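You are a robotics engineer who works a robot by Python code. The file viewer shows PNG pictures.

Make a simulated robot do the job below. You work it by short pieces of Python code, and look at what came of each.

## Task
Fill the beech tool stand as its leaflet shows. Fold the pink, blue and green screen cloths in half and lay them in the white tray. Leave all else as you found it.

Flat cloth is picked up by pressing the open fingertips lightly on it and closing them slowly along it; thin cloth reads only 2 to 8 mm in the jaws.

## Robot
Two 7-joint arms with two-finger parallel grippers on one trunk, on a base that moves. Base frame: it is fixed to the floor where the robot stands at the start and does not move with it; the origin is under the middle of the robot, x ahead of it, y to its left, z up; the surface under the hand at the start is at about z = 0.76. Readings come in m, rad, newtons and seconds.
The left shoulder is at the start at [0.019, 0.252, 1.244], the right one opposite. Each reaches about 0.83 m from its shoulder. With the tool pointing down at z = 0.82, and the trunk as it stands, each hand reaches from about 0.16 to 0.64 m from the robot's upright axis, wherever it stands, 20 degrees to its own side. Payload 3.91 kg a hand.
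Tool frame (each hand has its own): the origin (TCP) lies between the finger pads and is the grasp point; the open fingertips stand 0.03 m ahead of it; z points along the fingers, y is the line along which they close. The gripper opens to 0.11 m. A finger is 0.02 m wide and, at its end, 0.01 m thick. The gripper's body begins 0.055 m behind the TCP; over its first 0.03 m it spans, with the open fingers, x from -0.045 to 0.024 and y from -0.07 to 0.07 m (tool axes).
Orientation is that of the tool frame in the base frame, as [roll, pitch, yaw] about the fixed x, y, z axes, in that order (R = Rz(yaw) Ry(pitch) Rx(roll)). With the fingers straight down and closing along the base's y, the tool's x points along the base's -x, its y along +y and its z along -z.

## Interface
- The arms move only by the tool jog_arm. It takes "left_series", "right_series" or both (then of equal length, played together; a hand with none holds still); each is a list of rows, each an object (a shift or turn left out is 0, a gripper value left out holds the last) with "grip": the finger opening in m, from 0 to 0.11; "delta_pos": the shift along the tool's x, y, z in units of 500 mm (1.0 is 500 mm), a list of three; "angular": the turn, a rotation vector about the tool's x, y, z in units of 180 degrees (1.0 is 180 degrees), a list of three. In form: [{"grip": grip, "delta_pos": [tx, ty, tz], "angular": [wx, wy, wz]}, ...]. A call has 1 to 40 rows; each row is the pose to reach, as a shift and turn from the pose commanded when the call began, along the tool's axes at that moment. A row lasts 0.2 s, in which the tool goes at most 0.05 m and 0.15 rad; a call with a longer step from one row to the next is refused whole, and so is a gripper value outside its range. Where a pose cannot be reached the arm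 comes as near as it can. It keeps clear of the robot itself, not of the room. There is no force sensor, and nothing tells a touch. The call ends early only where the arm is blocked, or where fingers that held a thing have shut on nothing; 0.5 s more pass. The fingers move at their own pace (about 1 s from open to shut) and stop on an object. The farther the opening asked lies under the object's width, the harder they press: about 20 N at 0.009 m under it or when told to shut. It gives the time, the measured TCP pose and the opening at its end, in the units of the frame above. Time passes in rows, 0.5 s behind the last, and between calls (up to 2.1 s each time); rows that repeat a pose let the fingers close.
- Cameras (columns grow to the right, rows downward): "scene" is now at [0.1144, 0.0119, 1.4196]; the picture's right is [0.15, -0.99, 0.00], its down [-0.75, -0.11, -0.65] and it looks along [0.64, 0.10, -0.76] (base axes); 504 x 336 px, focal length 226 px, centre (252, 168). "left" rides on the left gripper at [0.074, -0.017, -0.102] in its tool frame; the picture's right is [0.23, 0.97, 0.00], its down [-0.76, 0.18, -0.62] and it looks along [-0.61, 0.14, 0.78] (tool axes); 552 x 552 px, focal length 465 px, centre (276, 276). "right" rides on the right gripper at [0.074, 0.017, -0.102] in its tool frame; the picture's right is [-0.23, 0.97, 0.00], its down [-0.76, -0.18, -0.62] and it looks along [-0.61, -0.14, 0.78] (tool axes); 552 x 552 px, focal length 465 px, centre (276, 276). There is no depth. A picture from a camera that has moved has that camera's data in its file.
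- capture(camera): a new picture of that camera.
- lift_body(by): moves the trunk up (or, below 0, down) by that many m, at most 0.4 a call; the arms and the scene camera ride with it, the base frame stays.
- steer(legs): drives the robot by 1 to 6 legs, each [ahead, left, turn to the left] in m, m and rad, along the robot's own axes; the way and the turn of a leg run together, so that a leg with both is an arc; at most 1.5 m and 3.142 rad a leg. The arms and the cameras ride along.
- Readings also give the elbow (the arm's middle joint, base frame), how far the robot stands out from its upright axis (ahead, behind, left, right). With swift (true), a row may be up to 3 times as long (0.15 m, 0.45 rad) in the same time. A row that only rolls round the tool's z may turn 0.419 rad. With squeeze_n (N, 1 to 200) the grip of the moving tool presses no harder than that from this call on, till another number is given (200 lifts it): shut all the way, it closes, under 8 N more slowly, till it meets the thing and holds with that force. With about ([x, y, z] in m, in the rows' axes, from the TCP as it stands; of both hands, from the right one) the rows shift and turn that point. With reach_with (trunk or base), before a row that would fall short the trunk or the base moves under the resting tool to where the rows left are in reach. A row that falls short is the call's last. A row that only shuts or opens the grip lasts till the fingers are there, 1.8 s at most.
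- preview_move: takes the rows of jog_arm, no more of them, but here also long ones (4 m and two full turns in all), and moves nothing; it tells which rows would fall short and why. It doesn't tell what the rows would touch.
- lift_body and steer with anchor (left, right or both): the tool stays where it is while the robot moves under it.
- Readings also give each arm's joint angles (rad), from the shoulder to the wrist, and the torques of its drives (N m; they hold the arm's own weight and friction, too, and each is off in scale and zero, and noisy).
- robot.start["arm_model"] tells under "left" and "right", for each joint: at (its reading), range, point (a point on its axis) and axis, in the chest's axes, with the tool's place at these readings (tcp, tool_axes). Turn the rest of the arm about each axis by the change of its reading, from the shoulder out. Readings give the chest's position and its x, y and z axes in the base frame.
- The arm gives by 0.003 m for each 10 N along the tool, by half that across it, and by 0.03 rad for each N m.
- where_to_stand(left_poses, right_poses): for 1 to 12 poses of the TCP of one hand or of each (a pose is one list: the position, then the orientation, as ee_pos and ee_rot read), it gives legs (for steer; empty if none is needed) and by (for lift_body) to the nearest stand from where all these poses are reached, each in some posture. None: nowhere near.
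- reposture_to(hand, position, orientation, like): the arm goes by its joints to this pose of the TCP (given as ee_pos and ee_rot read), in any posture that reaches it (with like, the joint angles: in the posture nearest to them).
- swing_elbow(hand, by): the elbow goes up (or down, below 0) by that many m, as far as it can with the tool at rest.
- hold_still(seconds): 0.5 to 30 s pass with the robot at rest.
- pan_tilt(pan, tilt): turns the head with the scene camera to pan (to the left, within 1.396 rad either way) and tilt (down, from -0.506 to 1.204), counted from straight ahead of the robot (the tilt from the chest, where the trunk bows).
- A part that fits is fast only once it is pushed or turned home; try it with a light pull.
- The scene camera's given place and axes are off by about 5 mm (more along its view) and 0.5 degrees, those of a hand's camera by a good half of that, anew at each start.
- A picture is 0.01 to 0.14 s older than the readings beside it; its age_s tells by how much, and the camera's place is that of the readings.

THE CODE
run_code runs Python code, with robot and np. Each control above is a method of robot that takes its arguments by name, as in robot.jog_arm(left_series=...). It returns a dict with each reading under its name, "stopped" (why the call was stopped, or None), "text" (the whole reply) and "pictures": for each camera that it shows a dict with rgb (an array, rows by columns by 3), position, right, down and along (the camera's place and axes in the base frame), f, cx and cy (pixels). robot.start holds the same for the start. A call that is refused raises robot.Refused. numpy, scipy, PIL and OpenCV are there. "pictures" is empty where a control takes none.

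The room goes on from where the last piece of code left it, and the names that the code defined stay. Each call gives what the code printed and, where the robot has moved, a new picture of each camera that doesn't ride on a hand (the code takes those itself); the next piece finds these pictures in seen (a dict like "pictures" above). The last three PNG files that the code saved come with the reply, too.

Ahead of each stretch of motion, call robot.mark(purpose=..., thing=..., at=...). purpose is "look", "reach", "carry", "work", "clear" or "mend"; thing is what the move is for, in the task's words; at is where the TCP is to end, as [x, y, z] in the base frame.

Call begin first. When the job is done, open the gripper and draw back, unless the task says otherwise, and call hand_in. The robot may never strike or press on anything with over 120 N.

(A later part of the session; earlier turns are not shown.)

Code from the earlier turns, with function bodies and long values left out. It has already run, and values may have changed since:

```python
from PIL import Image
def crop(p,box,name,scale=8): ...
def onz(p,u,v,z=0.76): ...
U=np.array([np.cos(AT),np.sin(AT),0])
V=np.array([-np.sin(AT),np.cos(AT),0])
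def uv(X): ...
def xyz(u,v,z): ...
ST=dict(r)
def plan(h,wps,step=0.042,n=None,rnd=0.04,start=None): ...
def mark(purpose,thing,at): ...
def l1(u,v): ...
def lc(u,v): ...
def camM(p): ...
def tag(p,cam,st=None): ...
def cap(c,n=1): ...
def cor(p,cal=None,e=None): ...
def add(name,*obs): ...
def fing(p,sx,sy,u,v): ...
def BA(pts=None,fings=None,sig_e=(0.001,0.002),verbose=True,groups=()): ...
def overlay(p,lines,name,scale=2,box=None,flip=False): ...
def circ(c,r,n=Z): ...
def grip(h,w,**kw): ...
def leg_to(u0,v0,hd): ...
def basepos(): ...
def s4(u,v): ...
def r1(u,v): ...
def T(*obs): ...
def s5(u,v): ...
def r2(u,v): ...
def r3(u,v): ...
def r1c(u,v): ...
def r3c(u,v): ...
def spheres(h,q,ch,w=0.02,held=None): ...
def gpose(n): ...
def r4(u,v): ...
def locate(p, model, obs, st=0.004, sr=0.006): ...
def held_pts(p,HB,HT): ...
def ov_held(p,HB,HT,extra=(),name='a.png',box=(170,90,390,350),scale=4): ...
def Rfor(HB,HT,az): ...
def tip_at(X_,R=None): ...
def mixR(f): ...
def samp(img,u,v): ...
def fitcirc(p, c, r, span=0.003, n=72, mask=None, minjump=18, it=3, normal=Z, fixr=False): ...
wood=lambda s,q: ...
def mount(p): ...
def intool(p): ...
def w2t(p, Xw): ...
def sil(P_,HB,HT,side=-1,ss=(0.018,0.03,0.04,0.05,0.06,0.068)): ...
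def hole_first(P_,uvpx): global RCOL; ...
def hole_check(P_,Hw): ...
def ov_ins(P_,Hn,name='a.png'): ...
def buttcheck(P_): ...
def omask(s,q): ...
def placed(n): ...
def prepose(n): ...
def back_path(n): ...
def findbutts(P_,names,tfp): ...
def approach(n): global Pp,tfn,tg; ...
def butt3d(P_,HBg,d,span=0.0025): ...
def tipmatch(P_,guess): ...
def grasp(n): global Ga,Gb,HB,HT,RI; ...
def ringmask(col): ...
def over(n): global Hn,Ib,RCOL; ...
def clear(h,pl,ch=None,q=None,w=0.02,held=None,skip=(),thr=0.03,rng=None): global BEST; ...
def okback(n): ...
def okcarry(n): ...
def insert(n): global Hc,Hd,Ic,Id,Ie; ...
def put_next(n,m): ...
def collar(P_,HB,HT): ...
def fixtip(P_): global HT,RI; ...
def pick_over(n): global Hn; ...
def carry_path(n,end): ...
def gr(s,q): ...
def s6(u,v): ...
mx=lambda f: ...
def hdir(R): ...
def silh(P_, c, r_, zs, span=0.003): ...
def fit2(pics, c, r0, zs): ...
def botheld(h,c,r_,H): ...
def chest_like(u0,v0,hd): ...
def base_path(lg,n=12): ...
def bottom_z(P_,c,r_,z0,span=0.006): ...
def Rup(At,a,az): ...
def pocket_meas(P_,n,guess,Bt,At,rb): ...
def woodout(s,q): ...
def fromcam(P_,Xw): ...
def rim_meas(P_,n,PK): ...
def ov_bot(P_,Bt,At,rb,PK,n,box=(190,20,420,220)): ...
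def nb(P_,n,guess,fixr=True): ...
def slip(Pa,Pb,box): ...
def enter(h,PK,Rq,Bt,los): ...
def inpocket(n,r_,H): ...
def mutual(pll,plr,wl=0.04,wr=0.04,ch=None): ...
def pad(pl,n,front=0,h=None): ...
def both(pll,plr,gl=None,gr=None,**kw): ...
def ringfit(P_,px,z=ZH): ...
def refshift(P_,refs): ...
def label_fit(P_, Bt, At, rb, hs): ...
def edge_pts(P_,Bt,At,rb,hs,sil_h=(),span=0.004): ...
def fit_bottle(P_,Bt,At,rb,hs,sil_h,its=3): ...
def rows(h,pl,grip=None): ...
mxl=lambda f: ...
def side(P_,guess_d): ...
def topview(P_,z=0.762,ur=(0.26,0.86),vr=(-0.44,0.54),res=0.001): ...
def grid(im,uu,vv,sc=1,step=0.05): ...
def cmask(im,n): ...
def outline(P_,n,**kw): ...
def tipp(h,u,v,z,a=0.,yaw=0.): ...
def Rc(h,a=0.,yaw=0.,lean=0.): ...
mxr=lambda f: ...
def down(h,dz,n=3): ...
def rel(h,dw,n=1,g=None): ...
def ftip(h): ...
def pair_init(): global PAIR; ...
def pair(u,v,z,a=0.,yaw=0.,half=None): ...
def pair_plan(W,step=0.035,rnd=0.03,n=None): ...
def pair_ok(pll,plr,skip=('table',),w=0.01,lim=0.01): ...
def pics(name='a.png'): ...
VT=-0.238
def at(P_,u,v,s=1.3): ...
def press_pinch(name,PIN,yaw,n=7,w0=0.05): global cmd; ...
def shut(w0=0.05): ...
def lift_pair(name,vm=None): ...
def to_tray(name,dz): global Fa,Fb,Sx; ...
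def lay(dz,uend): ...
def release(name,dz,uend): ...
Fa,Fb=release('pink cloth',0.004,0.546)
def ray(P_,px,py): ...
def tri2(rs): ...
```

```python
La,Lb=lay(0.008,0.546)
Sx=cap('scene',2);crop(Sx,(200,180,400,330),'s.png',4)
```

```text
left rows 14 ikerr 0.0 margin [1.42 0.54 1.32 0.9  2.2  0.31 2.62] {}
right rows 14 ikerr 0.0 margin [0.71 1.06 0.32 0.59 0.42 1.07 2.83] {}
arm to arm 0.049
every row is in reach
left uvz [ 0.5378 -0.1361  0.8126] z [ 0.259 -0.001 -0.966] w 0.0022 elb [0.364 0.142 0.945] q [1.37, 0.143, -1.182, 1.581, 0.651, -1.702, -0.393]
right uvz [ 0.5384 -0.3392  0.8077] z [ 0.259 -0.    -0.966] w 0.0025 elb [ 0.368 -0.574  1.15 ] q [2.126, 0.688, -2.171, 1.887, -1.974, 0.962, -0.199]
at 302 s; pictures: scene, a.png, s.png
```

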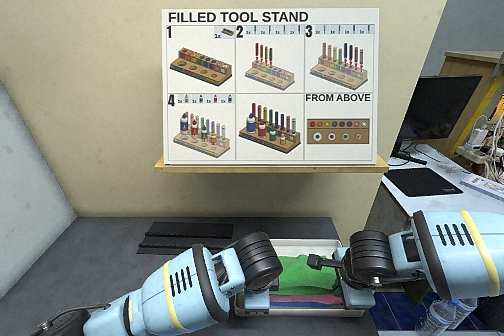

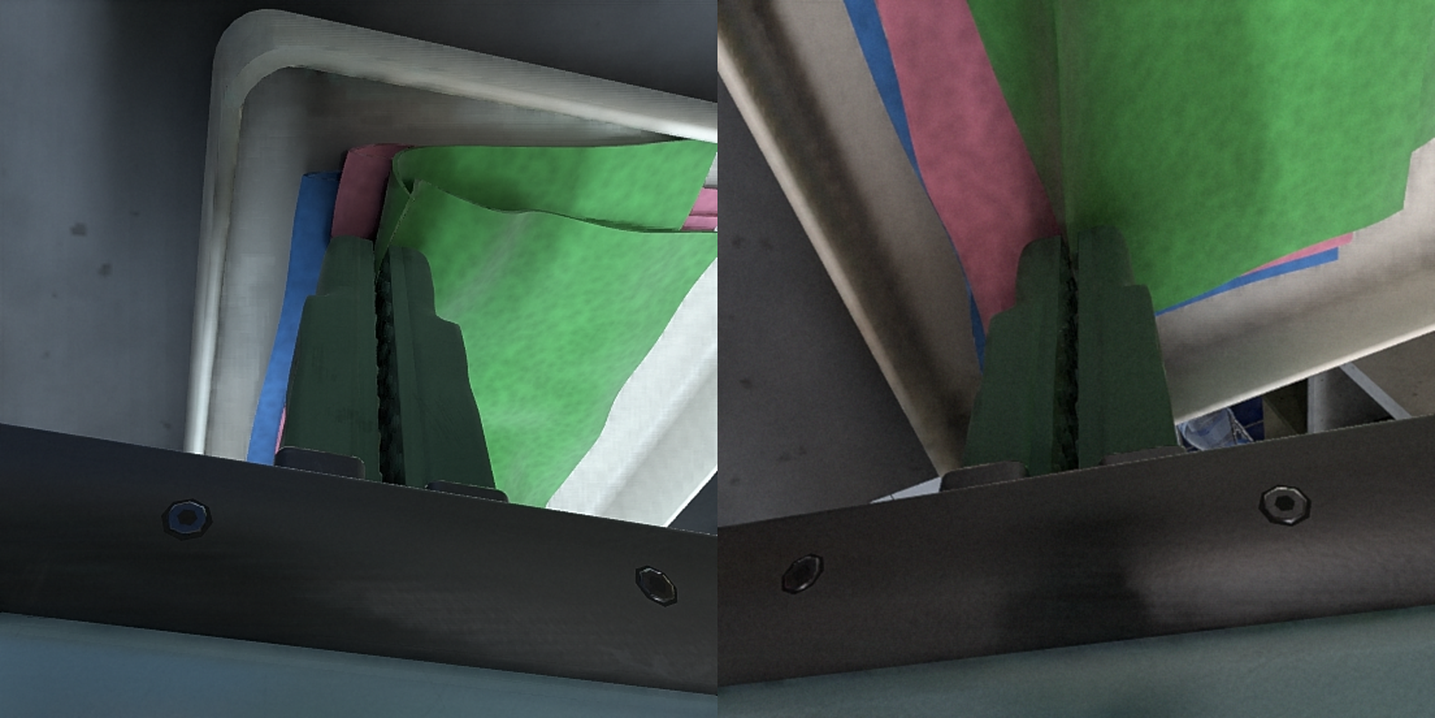

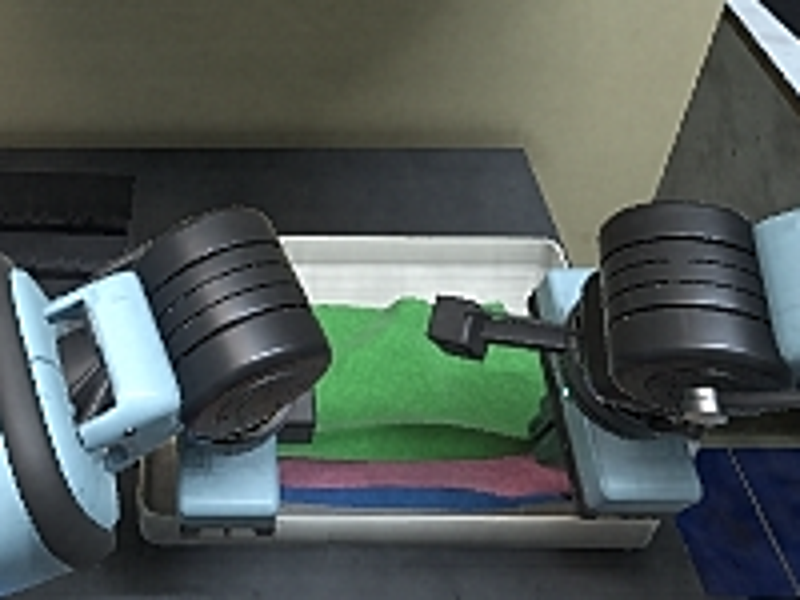

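```python
z=0.773
f=lambda P_,x,y,z=z:uv(onz(cor(P_),x/1.3,y/1.3,z)).round(3)
print('bottom left edge',f(La,410,149),f(La,600,145),f(La,716,141),f(La,684,228))
print('top left edge',f(La,418,181,0.785),f(La,520,213,0.78),f(La,620,227),f(La,716,232))
print('top far edge',f(La,716,260),f(La,620,390),f(La,600,440),f(La,548,505))
print('right',f(Lb,1160-718,312,0.77),f(Lb,1403-718,208,0.77),f(Lb,1412-718,155,0.77),f(Lb,1434-718,138,0.77))
crop(La,(200,50,552,400),'a.png',3);crop(Lb,(200,0,552,300),'b.png',3)
```

```text
bottom left edge [ 0.545 -0.102  0.773] [ 0.595 -0.095  0.773] [ 0.63  -0.089  0.773] [ 0.636 -0.114  0.773]
top left edge [ 0.544 -0.105  0.785] [ 0.576 -0.112  0.78 ] [ 0.614 -0.116  0.773] [ 0.649 -0.114  0.773]
top far edge [ 0.656 -0.123  0.773] [ 0.651 -0.177  0.773] [ 0.656 -0.204  0.773] [ 0.651 -0.243  0.773]
right [ 0.566 -0.366  0.77 ] [ 0.642 -0.361  0.77 ] [ 0.643 -0.345  0.77 ] [ 0.649 -0.343  0.77 ]
at 302 s; pictures: a.png, b.png
```

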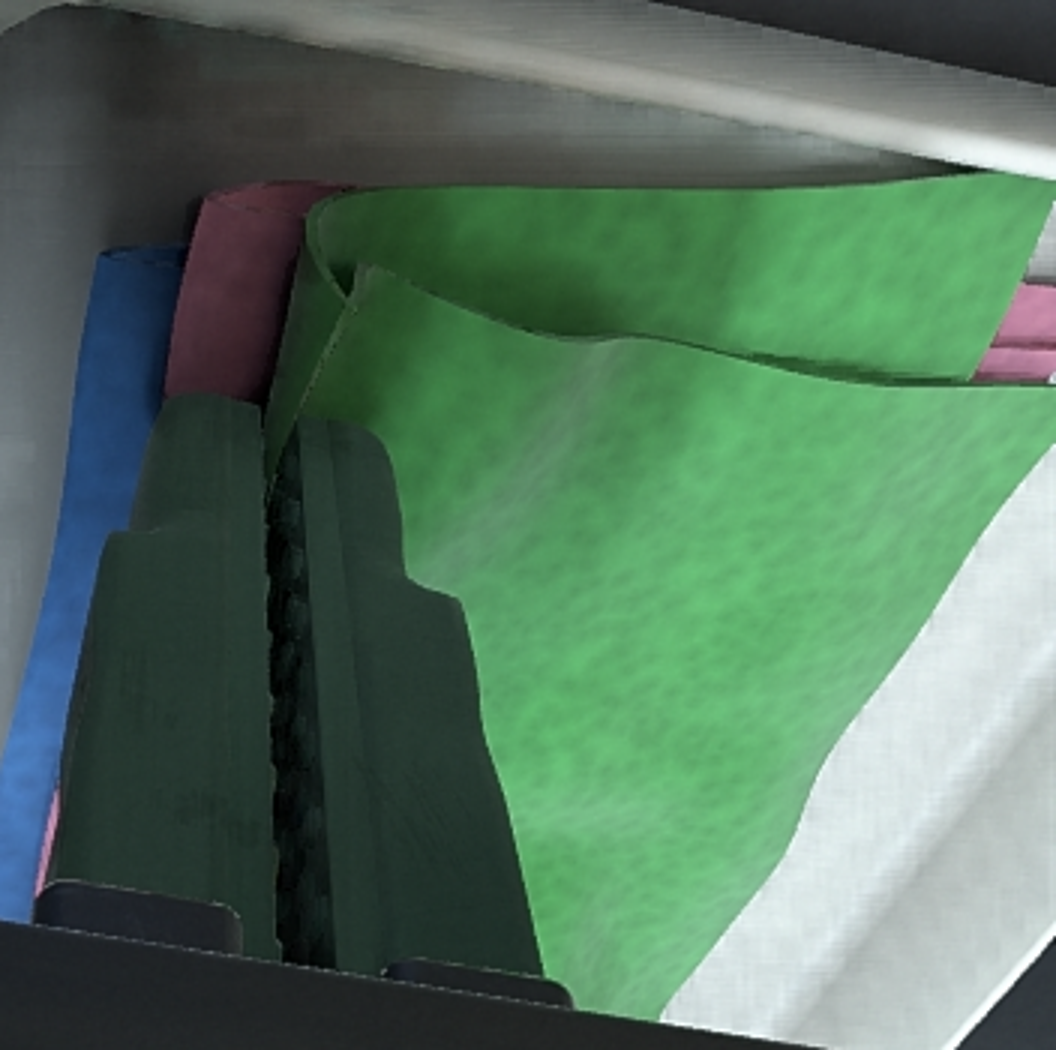

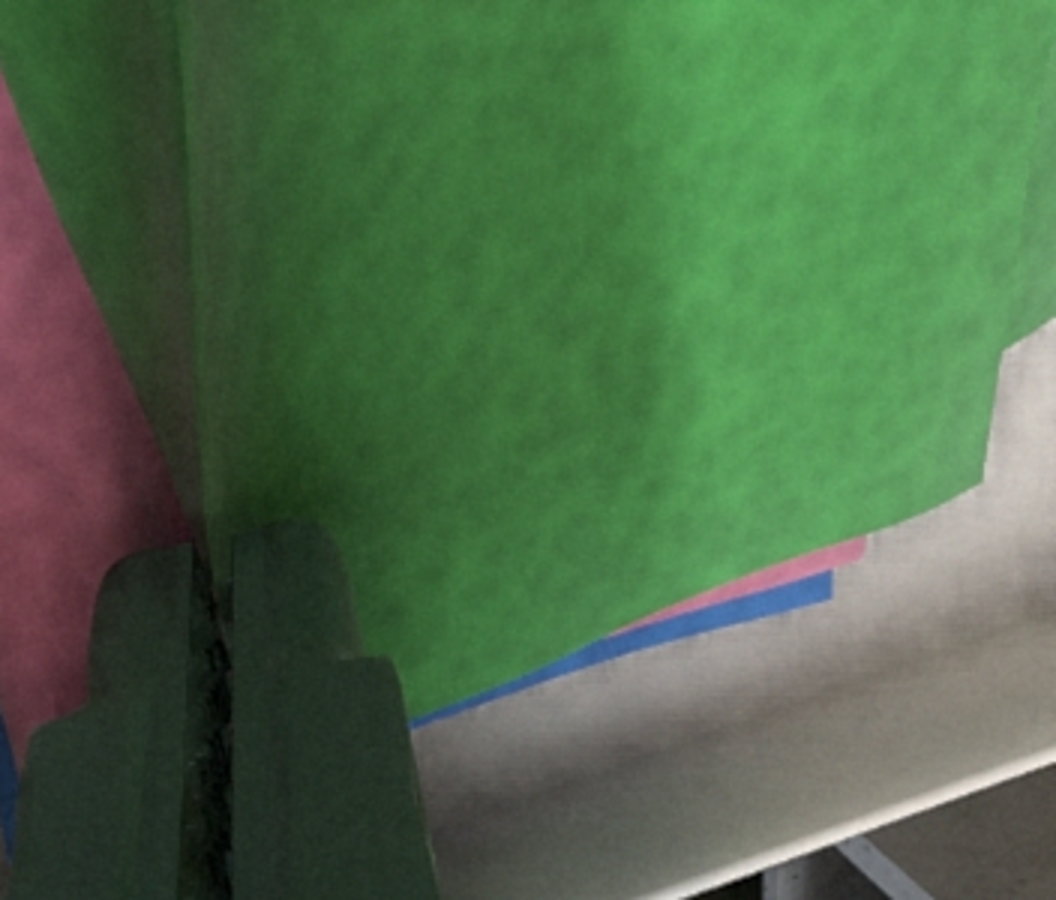

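```python
def onu(P_,px,py,u):
    o,d=ray(P_,px,py);o2=uv(o);d2=uv(o+d)-o2;t=(u-o2[0])/d2[0];return (o2+t*d2).round(4)
for u in (0.66,0.67,0.68):
    print(u,'near-layer corner',onu(Fa,250/2,-12/2,u),'far-layer corner',onu(Fa,238/2,92/2,u))
for zz in (0.766,0.773,0.785):
    print(zz,'bottom',f(La,716,141,zz),'top',f(La,730,233,zz))
# top views
def tv(P_,z,u0,u1,v0,v1,s=3000):
    uu,vv=np.meshgrid(np.linspace(u1,u0,int((u1-u0)*s)),np.linspace(v1,v0,int((v1-v0)*s)),indexing='ij')
    Pc=cor(P_);O=xyz(0,0,z);X=O+uu[...,None]*U+vv[...,None]*V-np.array(Pc['position'])
    dz=X@np.array(Pc['along']);mx=Pc['cx']+Pc['f']*(X@np.array(Pc['right']))/dz;my=Pc['cy']+Pc['f']*(X@np.array(Pc['down']))/dz
    import cv2
    return cv2.remap(P_['rgb'],mx.astype('f4'),my.astype('f4'),cv2.INTER_CUBIC)
Image.fromarray(np.vstack([tv(La,0.772,0.5,0.71,-0.40,-0.07),tv(Lb,0.768,0.5,0.71,-0.40,-0.07)])).save('a.png')
```

```text
0.66 near-layer corner [ 0.66   -0.0974  0.8058] far-layer corner [ 0.66   -0.116   0.8026]
0.67 near-layer corner [ 0.67   -0.1008  0.7893] far-layer corner [ 0.67   -0.1212  0.7856]
0.68 near-layer corner [ 0.68   -0.1042  0.7727] far-layer corner [ 0.68   -0.1264  0.7687]
0.766 bottom [ 0.638 -0.09   0.766] top [ 0.663 -0.117  0.766]
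0.773 bottom [ 0.63  -0.089  0.773] top [ 0.654 -0.114  0.773]
0.785 bottom [ 0.617 -0.086  0.785] top [ 0.639 -0.109  0.785]
at 302 s; pictures: a.png
```

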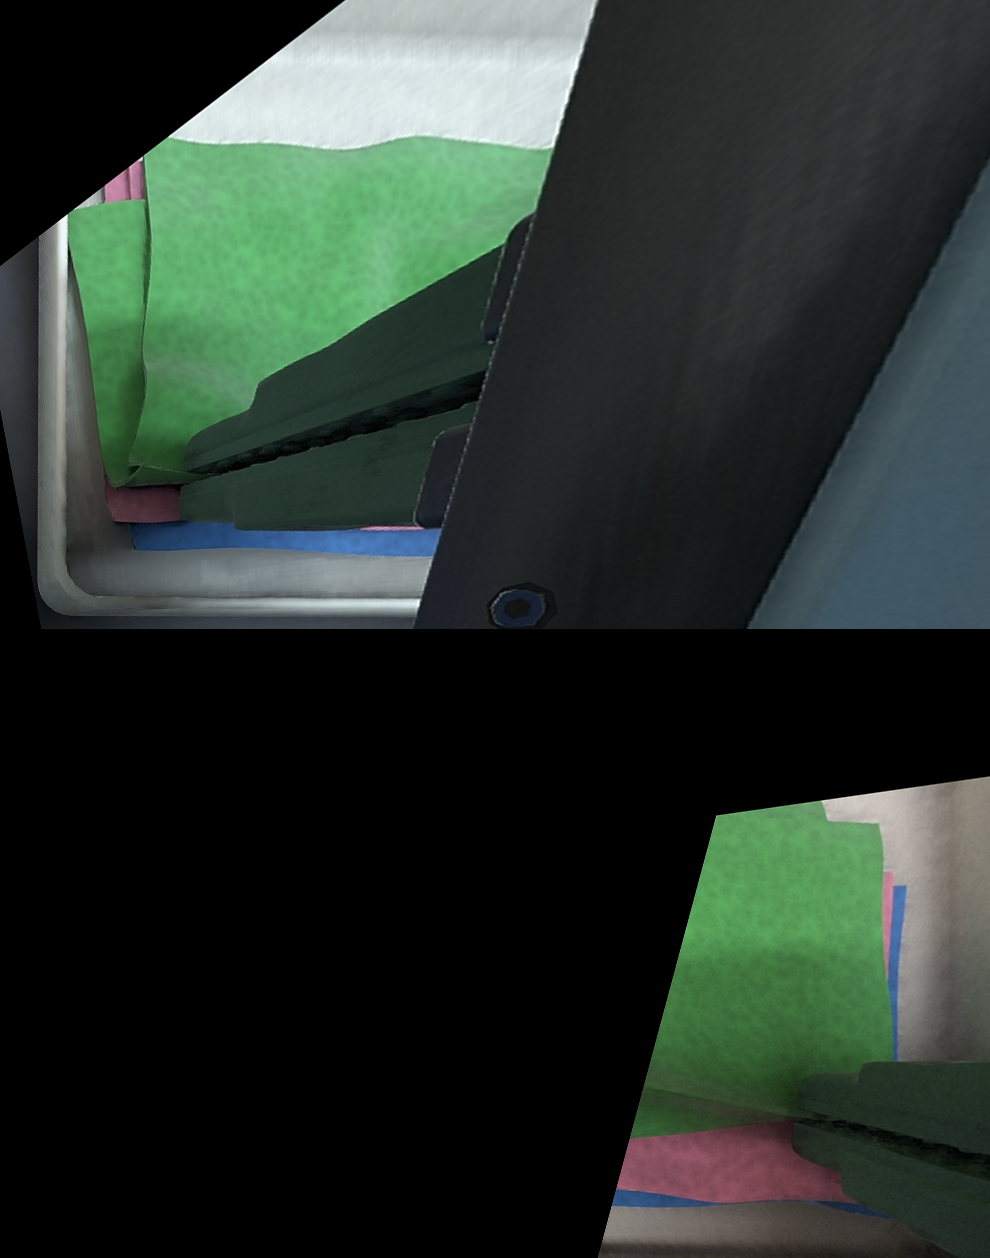

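```python
print(ST['t'])
VM=0.075
def simseq(h,wps,q=None,start=None,w=0.01,skip=('table',),step=0.03,rnd=0.03):
    pl=plan(h,wps,step=step,rnd=rnd,start=start);q=clear(h,pl,q=q,w=w,skip=skip);return q,pl
W1=[(0.596,VT,0.85,28,0),(0.63,VT+0.01,0.925,40,0),(0.61,-0.05,0.925,36,0),(0.58,VM,0.915,28,0),(0.578,VM,0.885,27,0),(0.56,VM,0.862,24,0),(0.51,VM,0.812,16,0),(0.455,VM,0.768,8,0)]
pl_l,pl_r=pair_plan(W1,step=0.028,rnd=0.03)
ql=clear('left',pl_l,w=0.01,skip=('table',));qr=clear('right',pl_r,w=0.01,skip=('table',));mutual(pl_l,pl_r,0.01,0.01)
for yw in (90,-90,45,-45,0):
    print('--- left yaw',yw)
    q,pa=simseq('left',[tipp('left',0.47,0.18,0.83,0,0),tipp('left',0.57,0.18,0.83,0,yw),tipp('left',0.57,0.18,0.761,0,yw)],q=ql,start=pl_l[-1],w=0.04)
    q,pb=simseq('left',[tipp('left',0.54,0.19,0.83,0,yw),tipp('left',0.45,0.20,0.87,0,yw),tipp('left',0.37,0.20,0.83,0,yw),tipp('left',0.325,0.20,0.77,0,yw)],q=q,start=pa[-1])
print('--- right')
q,pa=simseq('right',[tipp('right',0.46,-0.03,0.83,0,0),tipp('right',0.535,-0.045,0.82,0,0),tipp('right',0.535,-0.045,0.761,0,0)],q=qr,start=pl_r[-1],w=0.04)
q,pb=simseq('right',[tipp('right',0.52,-0.04,0.83,0,0),tipp('right',0.45,-0.035,0.87,0,0),tipp('right',0.38,-0.03,0.83,0,0),tipp('right',0.335,-0.03,0.77,0,0)],q=q,start=pa[-1])
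```

```text
302.3
left rows 26 ikerr 0.0 margin [1.4  0.55 1.38 0.4  1.87 0.31 2.28] {'body/shelf': (0.021, 6), 'tip/tray': (-0.001, 0), 'finger/tray': (0.019, 0)}
right rows 26 ikerr 0.0 margin [0.66 0.29 0.4  0.54 0.61 0.72 2.82] {'body/shelf': (0.023, 6), 'tip/tray': (-0.005, 0), 'finger/tray': (0.014, 0)}
arm to arm 0.049
--- left yaw 90
left rows 24 ikerr 0.0 margin [1.63 1.12 1.58 0.42 1.64 0.21 2.31] {}
left rows 14 ikerr 0.0 margin [1.69 1.14 1.72 0.11 1.59 0.17 2.  ] {'elbow/wallL': (-0.001, 13)}
--- left yaw -90
left rows 24 ikerr 0.0 margin [1.45 1.2  1.41 0.42 1.62 0.31 0.5 ] {}
left rows 14 ikerr 0.0 margin [1.49 1.18 1.34 0.11 1.5  0.34 0.52] {'elbow/wallL': (-0.005, 13)}
--- left yaw 45
left rows 16 ikerr 0.0 margin [1.58 1.15 1.58 0.42 1.64 0.25 2.3 ] {}
left rows 14 ikerr 0.0 margin [1.64 1.17 1.63 0.11 1.56 0.23 2.76] {'elbow/wallL': (-0.003, 13)}
--- left yaw -45
left rows 16 ikerr 0.0 margin [1.49 1.19 1.47 0.42 1.64 0.31 1.28] {}
left rows 14 ikerr 0.0 margin [1.54 1.19 1.42 0.11 1.52 0.31 1.29] {'elbow/wallL': (-0.004, 13)}
--- left yaw 0
left rows 10 ikerr 0.0 margin [1.54 1.17 1.54 0.42 1.65 0.29 2.04] {}
left rows 14 ikerr 0.0 margin [1.58 1.19 1.51 0.11 1.54 0.28 2.06] {'elbow/wallL': (-0.004, 13)}
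--- right
right rows 9 ikerr 0.0 margin [0.99 0.28 0.67 1.02 1.09 0.66 2.68] {'finger/tray': (0.027, 8)}
right rows 13 ikerr 0.0 margin [0.93 0.28 0.65 0.75 1.08 0.61 2.62] {}
at 302 s; pictures: none, as the robot has not moved
```

```python
for u in (0.56,0.58,0.60,0.62):
    print('right u',u,end=' ')
    simseq('right',[tipp('right',0.47,-0.03,0.82,0,0),tipp('right',u,-0.045,0.80,0,0),tipp('right',u,-0.045,0.761,0,0)],q=qr,start=pl_r[-1],w=0.04)
for yw in (90,60):
  for (u,v) in ((0.35,0.17),(0.37,0.17),(0.39,0.17),(0.37,0.15)):
    print('left',yw,u,v,end=' ')
    simseq('left',[tipp('left',0.57,0.18,0.80,0,yw),tipp('left',0.47,v,0.87,0,yw),tipp('left',u+0.03,v,0.83,0,yw),tipp('left',u,v,0.77,0,yw)],q=ql,start=pl_l[-1])
```

```text
right u 0.56 right rows 9 ikerr 0.0 margin [1.01 0.24 0.67 0.91 1.09 0.67 2.57] {'fore/shelf': (0.027, 6), 'finger/tray': (0.027, 8)}
right u 0.58 right rows 9 ikerr 0.0 margin [1.01 0.19 0.67 0.77 1.1  0.67 2.47] {'fore/shelf': (0.013, 6), 'finger/tray': (0.027, 8)}
right u 0.6 right rows 10 ikerr 0.0 margin [1.01 0.12 0.67 0.57 1.1  0.66 2.35] {'fore/shelf': (0.003, 6), 'fore/leaflet': (0.025, 6), 'finger/tray': (0.027, 9)}
right u 0.62 right rows 11 ikerr 0.0025 margin [1.01 0.   0.67 0.27 1.1  0.65 2.17] {'fore/shelf': (-0.006, 7), 'fore/leaflet': (0.016, 7), 'tip/tray': (0.029, 10), 'tip/rack': (0.018, 9), 'finger/tray': (0.026, 10), 'finger/rack': (0.013, 10)}
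left 90 0.35 0.17 left rows 30 ikerr 0.0 margin [1.7  1.13 1.57 0.16 1.66 0.09 2.01] {'elbow/wallL': (0.025, 29)}
left 90 0.37 0.17 left rows 29 ikerr 0.0 margin [1.7  1.13 1.57 0.22 1.67 0.08 2.04] {}
left 90 0.39 0.17 left rows 28 ikerr 0.0 margin [1.7  1.13 1.57 0.28 1.67 0.09 2.08] {}
left 90 0.37 0.15 left rows 29 ikerr 0.0 margin [1.7  1.13 1.57 0.21 1.69 0.06 2.  ] {}
left 60 0.35 0.17 left rows 24 ikerr 0.0 margin [1.65 1.16 1.57 0.16 1.62 0.14 2.39] {'elbow/wallL': (0.019, 23)}
left 60 0.37 0.17 left rows 23 ikerr 0.0 margin [1.65 1.16 1.57 0.22 1.63 0.14 2.39] {'elbow/wallL': (0.026, 22)}
left 60 0.39 0.17 left rows 23 ikerr 0.0 margin [1.65 1.16 1.57 0.28 1.63 0.15 2.39] {}
left 60 0.37 0.15 left rows 23 ikerr 0.0 margin [1.65 1.16 1.57 0.21 1.65 0.12 2.39] {}
at 302 s; pictures: none, as the robot has not moved
```

```python
VM=0.078
W1=[(0.59,VT,0.835,27,0),(0.635,VT,0.925,41,0),(0.62,-0.06,0.928,37,0),(0.604,VM,0.918,32,-4),(0.602,VM,0.892,32,-4),(0.587,VM,0.868,30,-4),(0.533,VM,0.816,20,-4),(0.483,VM,0.769,10,-4)]
pa=pair_plan(W1[:5],step=0.03,rnd=0.04)
ok=pair_ok(pa[0],pa[1],skip=('table','tray'));print(ok)
print([uv(p+0.03*R[:,2]).round(3) for p,R in pa[0]])
if ok:
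    mark('mend','green cloth',pair(*W1[-1])['right'][0]);both(*pa);Ha,Hb=pics()
    Sx=cap('scene',2);crop(Sx,(80,180,400,336),'s.png',4)
```

```text
left rows 20 ikerr 0.0 margin [1.39 0.55 1.38 0.52 1.95 0.31 2.17] {'body/shelf': (0.019, 7)}
right rows 20 ikerr 0.0 margin [0.66 0.25 0.4  0.54 0.59 0.7  2.82] {'body/shelf': (0.021, 7)}
arm to arm 0.048
every row is in reach
True
[array([ 0.554, -0.136,  0.794]), array([ 0.569, -0.136,  0.812]), array([ 0.586, -0.137,  0.834]), array([ 0.601, -0.137,  0.858]), array([ 0.614, -0.137,  0.885]), array([ 0.627, -0.136,  0.911]), array([ 0.633, -0.125,  0.926]), array([ 0.632, -0.099,  0.928]), array([ 0.63 , -0.072,  0.928]), array([ 0.627, -0.044,  0.929]), array([ 0.625, -0.017,  0.929]), array([0.623, 0.011, 0.93 ]), array([0.62 , 0.038, 0.93 ]), array([0.618, 0.065, 0.929]), array([0.617, 0.092, 0.927]), array([0.615, 0.119, 0.925]), array([0.613, 0.147, 0.923]), array([0.611, 0.171, 0.918]), array([0.61 , 0.179, 0.905]), array([0.609, 0.179, 0.894])]
left uvz [0.5921 0.1804 0.9213] z [ 0.527 -0.03  -0.85 ] w 0.0022 elb [0.264 0.386 1.03 ] q [1.346, 0.984, -0.894, 1.953, 0.888, -1.365, -0.827]
right uvz [ 0.5794 -0.0216  0.9149] z [ 0.53  -0.037 -0.847] w 0.0025 elb [ 0.418 -0.303  1.166] q [2.126, -0.152, -1.902, 1.356, -1.981, 1.286, 0.136]
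at 307 s; pictures: scene, a.png, s.png
```

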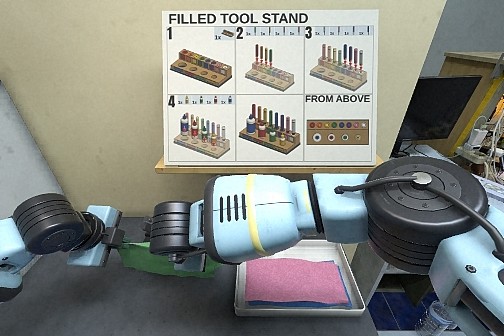

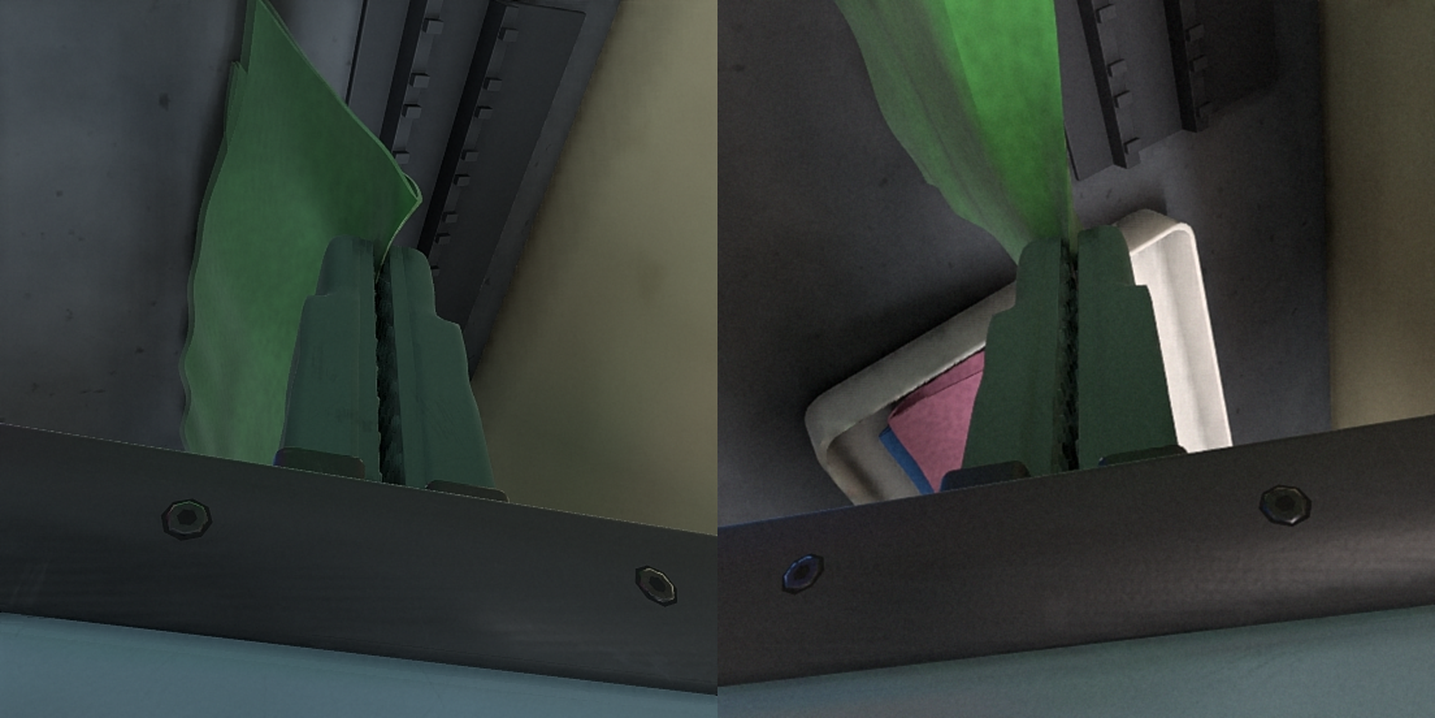

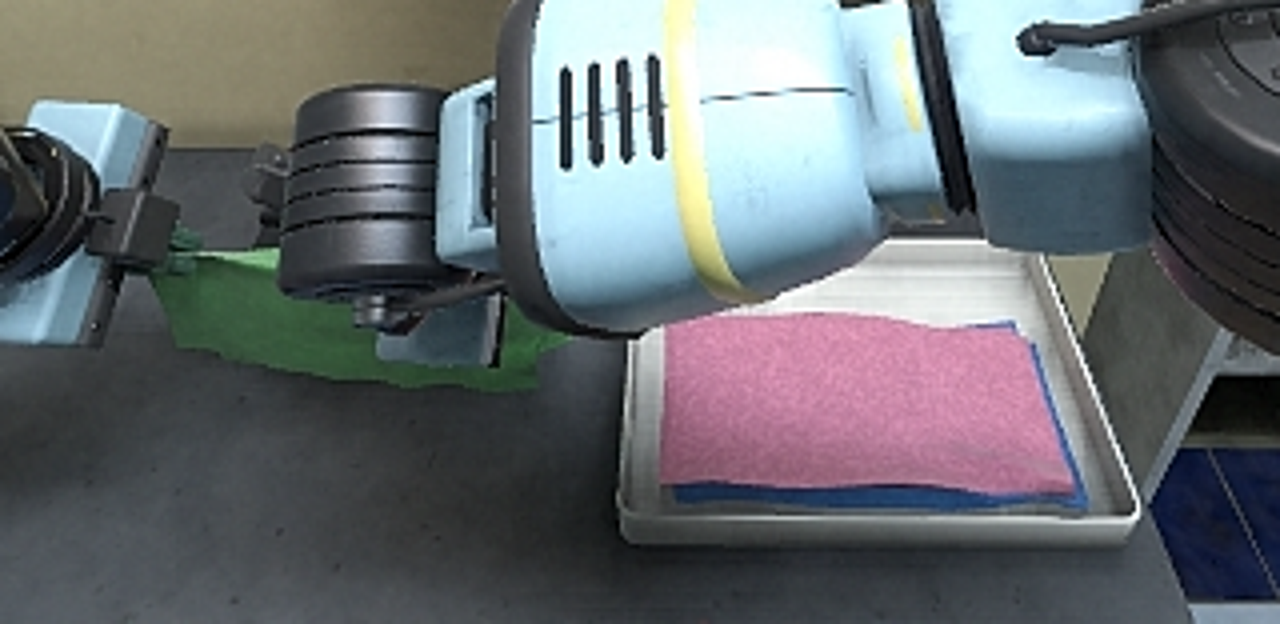

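```python
crop(Ha,(110,0,260,360),'a.png',4);crop(Hb,(70,0,300,240),'b.png',4)
crop(Sx,(105,230,235,290),'s.png',10)
print(uv(cor(Ha)['position']),uv(cor(Hb)['position']),uv(ftip('left')),uv(ftip('right')))
print(tri2([ray(Ha,234/1.3,62/1.3),ray(Sx,80+212/4,180+356/4)]))
print(tri2([ray(Ha,250/1.3,-15/1.3),ray(Sx,80+176/4,180+347/4)]))
```

```text
[0.5267 0.2601 0.9967] [0.545  0.054  1.0086] [0.6079 0.1795 0.8958] [ 0.5953 -0.0227  0.8895]
(array([0.6181, 0.1974, 0.7756]), [0.0018, 0.0018])
(array([0.6214, 0.2226, 0.7801]), [0.0013, 0.0013])
at 307 s; pictures: a.png, b.png, s.png
```

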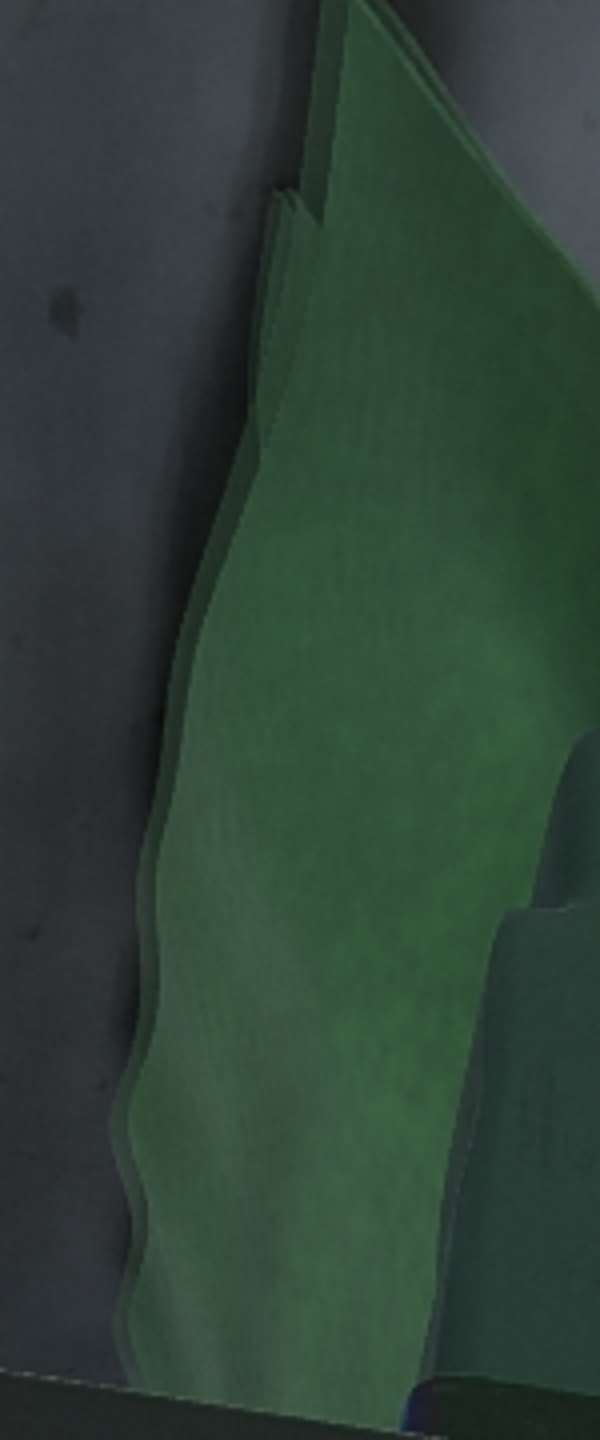

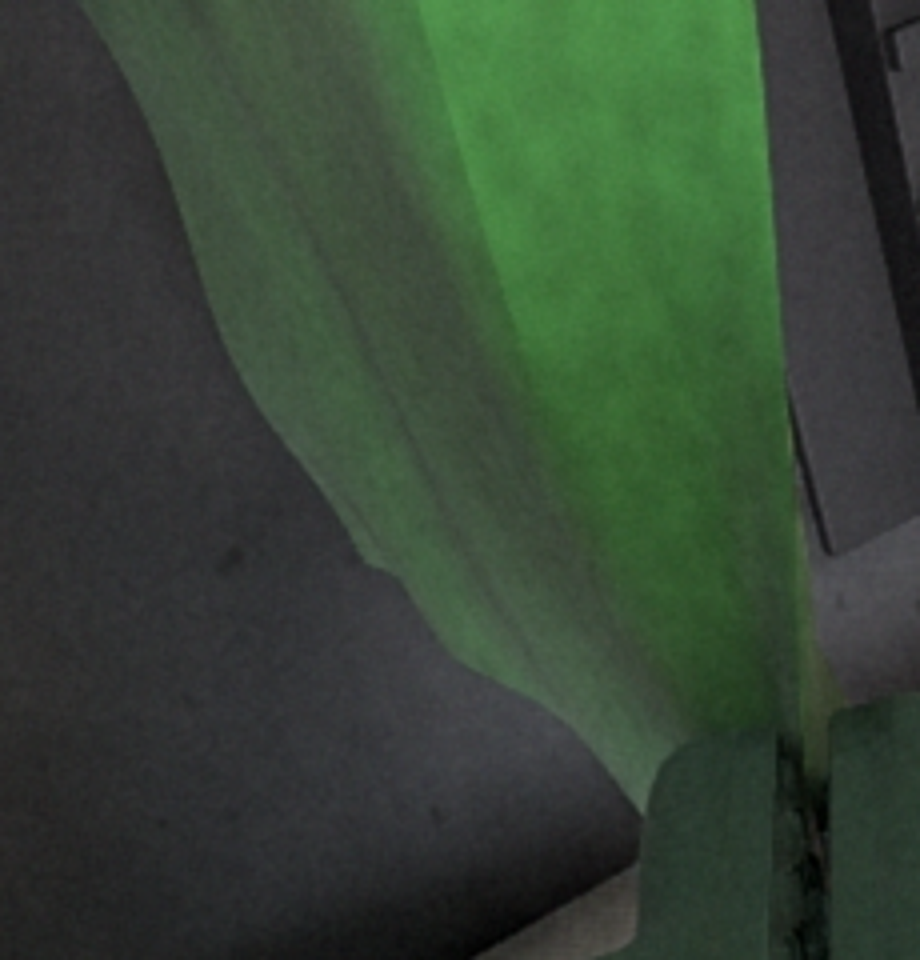

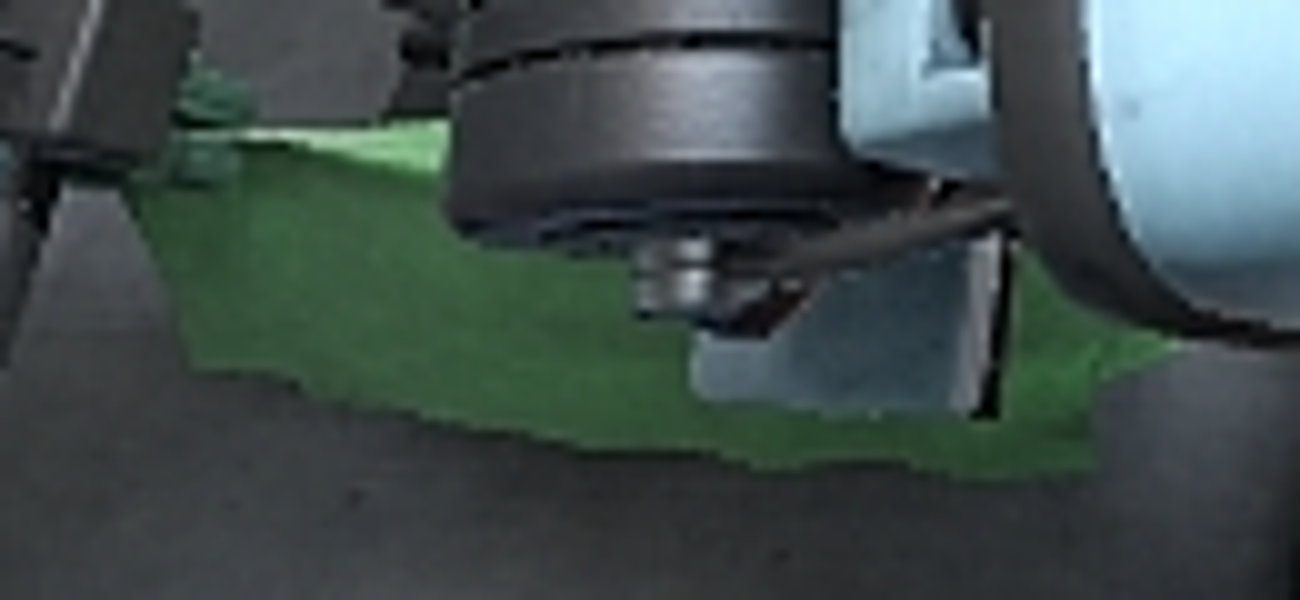

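```python
Ha=cap('left',1);Hb=cap('right',1);Sx=cap('scene',1)
crop(Ha,(110,0,340,360),'a.png',3.5);crop(Hb,(70,0,300,240),'b.png',4)
crop(Sx,(105,230,235,290),'s.png',10)
```

```text
at 307 s; pictures: a.png, b.png, s.png
```

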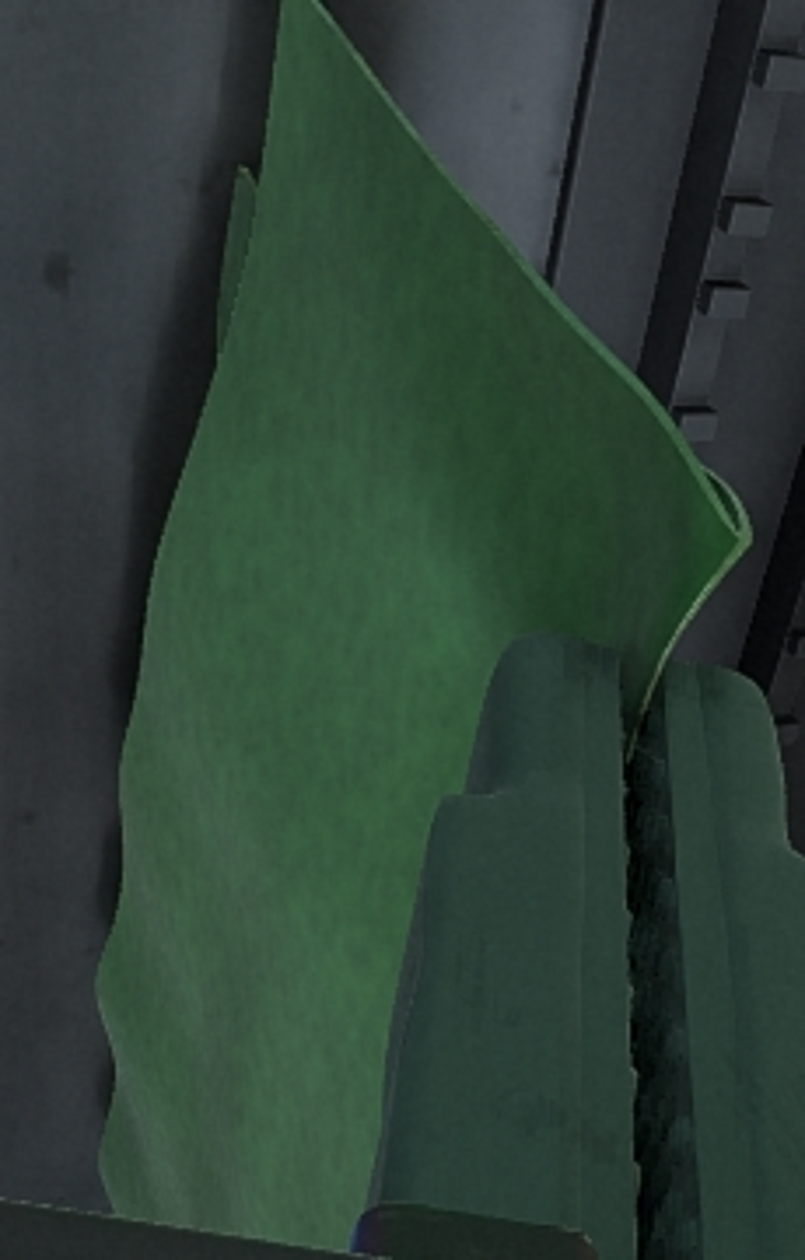

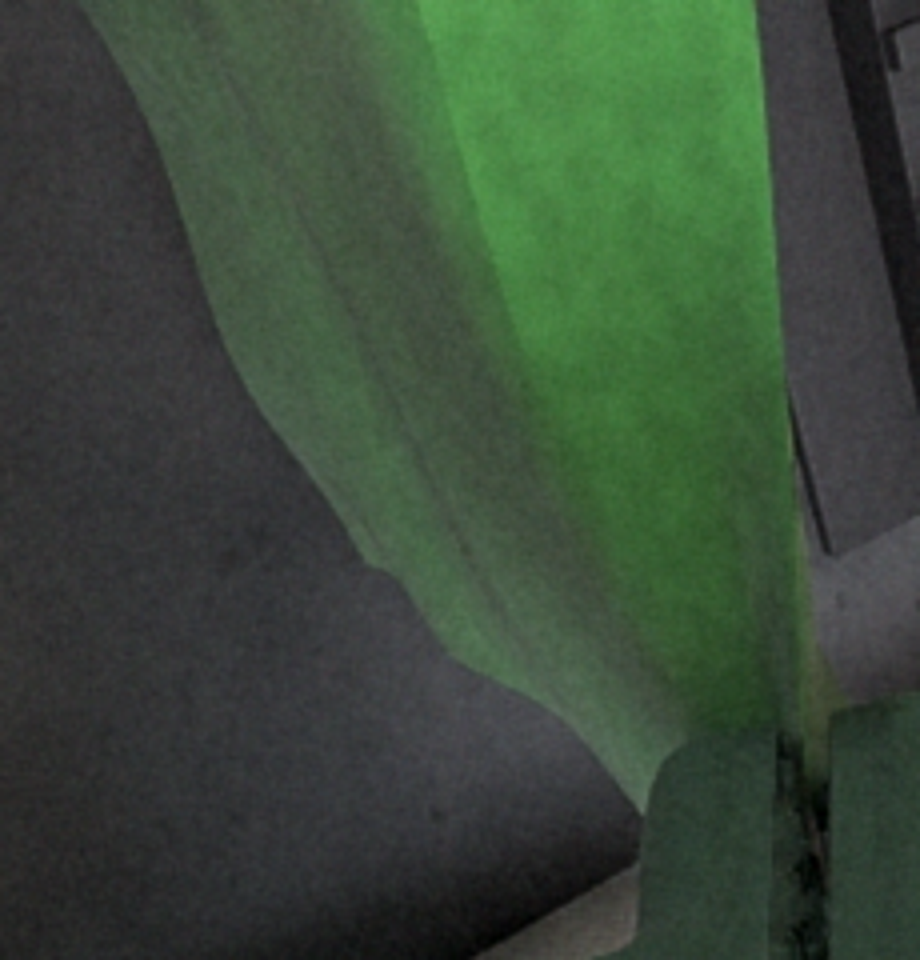

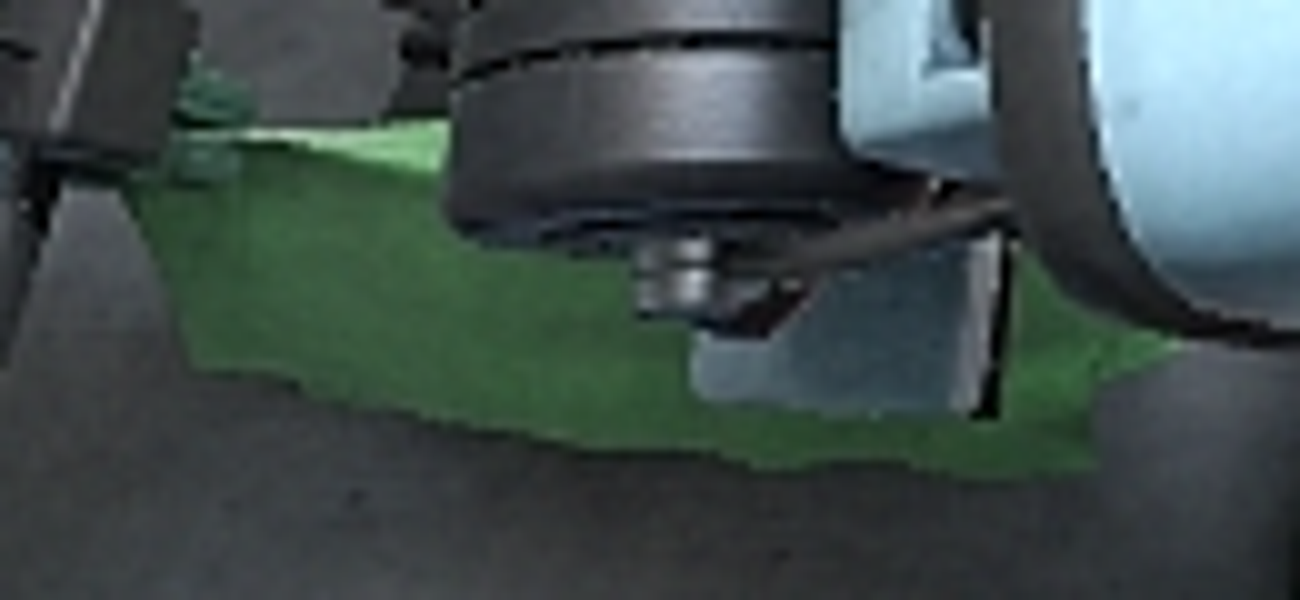

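```python
pa=pair_plan(W1[5:],step=0.016,rnd=0.02)
ok=pair_ok(pa[0],pa[1]);print(ok)
if ok:
    both(*pa);Ha,Hb=pics()
    Sx=cap('scene',1);crop(Sx,(80,220,260,336),'s.png',6)
```

```text
left rows 13 ikerr 0.0 margin [1.63 1.39 1.56 0.5  1.87 0.58 2.18] {}
right rows 13 ikerr 0.0 margin [0.85 0.25 0.64 1.09 0.88 0.72 2.82] {}
arm to arm 0.049
every row is in reach
True
left uvz [0.4848 0.1794 0.8013] z [ 0.175 -0.014 -0.984] w 0.0022 elb [0.231 0.396 1.009] q [1.176, 1.042, -1.018, 2.009, 0.998, -1.419, -0.771]
right uvz [ 0.4698 -0.0229  0.7971] z [ 0.173 -0.013 -0.985] w 0.0025 elb [ 0.416 -0.309  1.092] q [1.906, -0.136, -1.927, 1.429, -1.833, 1.244, 0.166]
at 310 s; pictures: scene, a.png, s.png
```

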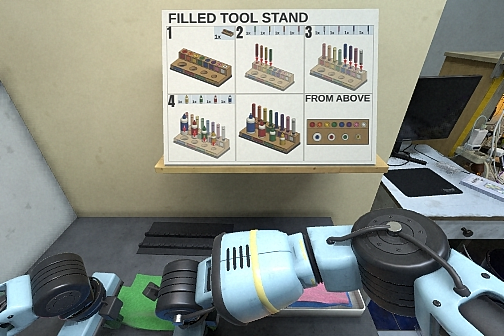

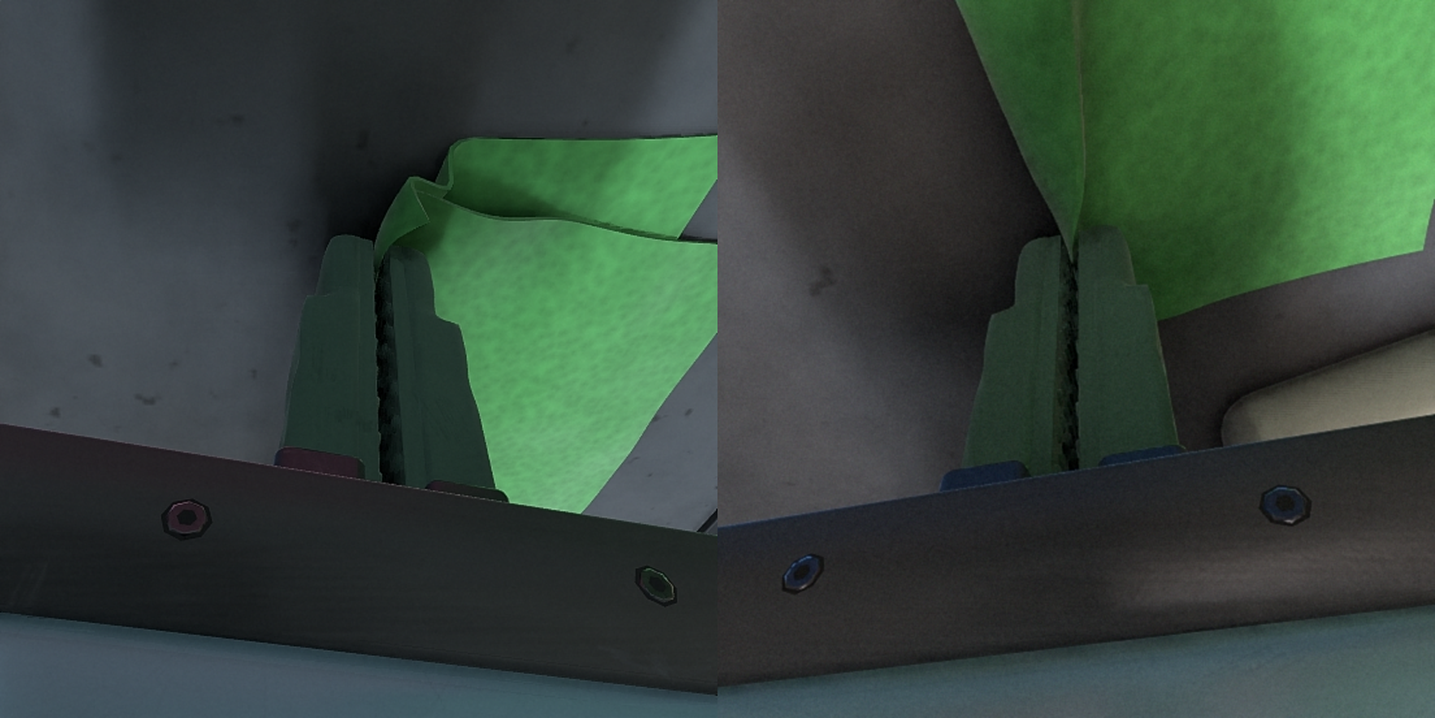

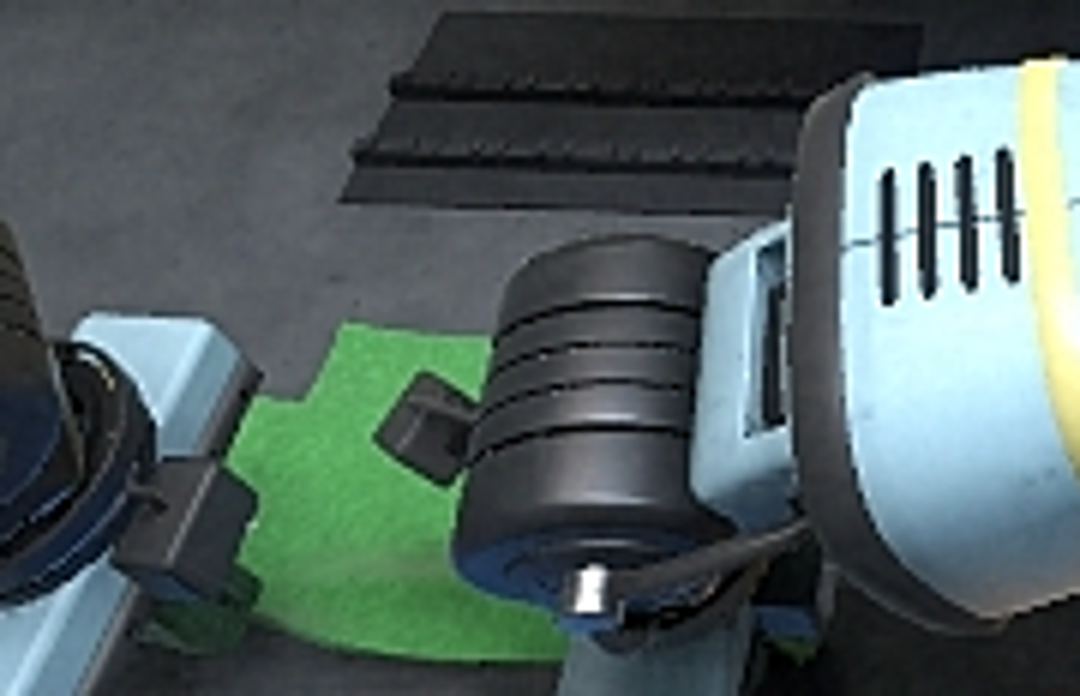

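```python
g=lambda x,y:uv(onz(cor(Sx),80+x/6,220+y/6,0.762)).round(4)
print('scene top-left corner',g(340,323),'notch',g(302,401),'bottom-left corner',g(255,396),'top hem',g(490,338))
print('L notch',at(Ha,680,238),'bot hem',at(Ha,716,180),'top hem',at(Ha,716,335),at(Ha,585,511),'top left edge',at(Ha,716,242))
print('R corner',at(Hb,1423-718,250),'edge',at(Hb,1160-718,319),at(Hb,1300-718,276),'hem',at(Hb,1434-718,200))
Image.fromarray(np.vstack([tv(Ha,0.7625,0.44,0.65,-0.08,0.25),tv(Hb,0.759,0.44,0.65,-0.08,0.25)])).save('a.png')
crop(Hb,(330,0,552,270),'b.png',4)
```

```text
scene top-left corner [0.6062 0.1863 0.762 ] notch [0.5698 0.1869 0.762 ] bottom-left corner [0.5722 0.2084 0.762 ] top hem [0.5984 0.1155 0.762 ]
L notch [0.5732 0.1962 0.7625] bot hem [0.5747 0.2131 0.7625] top hem [0.6051 0.1636 0.7625] [0.5964 0.0732 0.7625] top left edge [0.5854 0.1958 0.7625]
R corner [ 0.5696 -0.0629  0.758 ] edge [ 0.4918 -0.0532  0.758 ] [ 0.5331 -0.0563  0.758 ] hem [ 0.5719 -0.0478  0.758 ]
at 310 s; pictures: a.png, b.png
```

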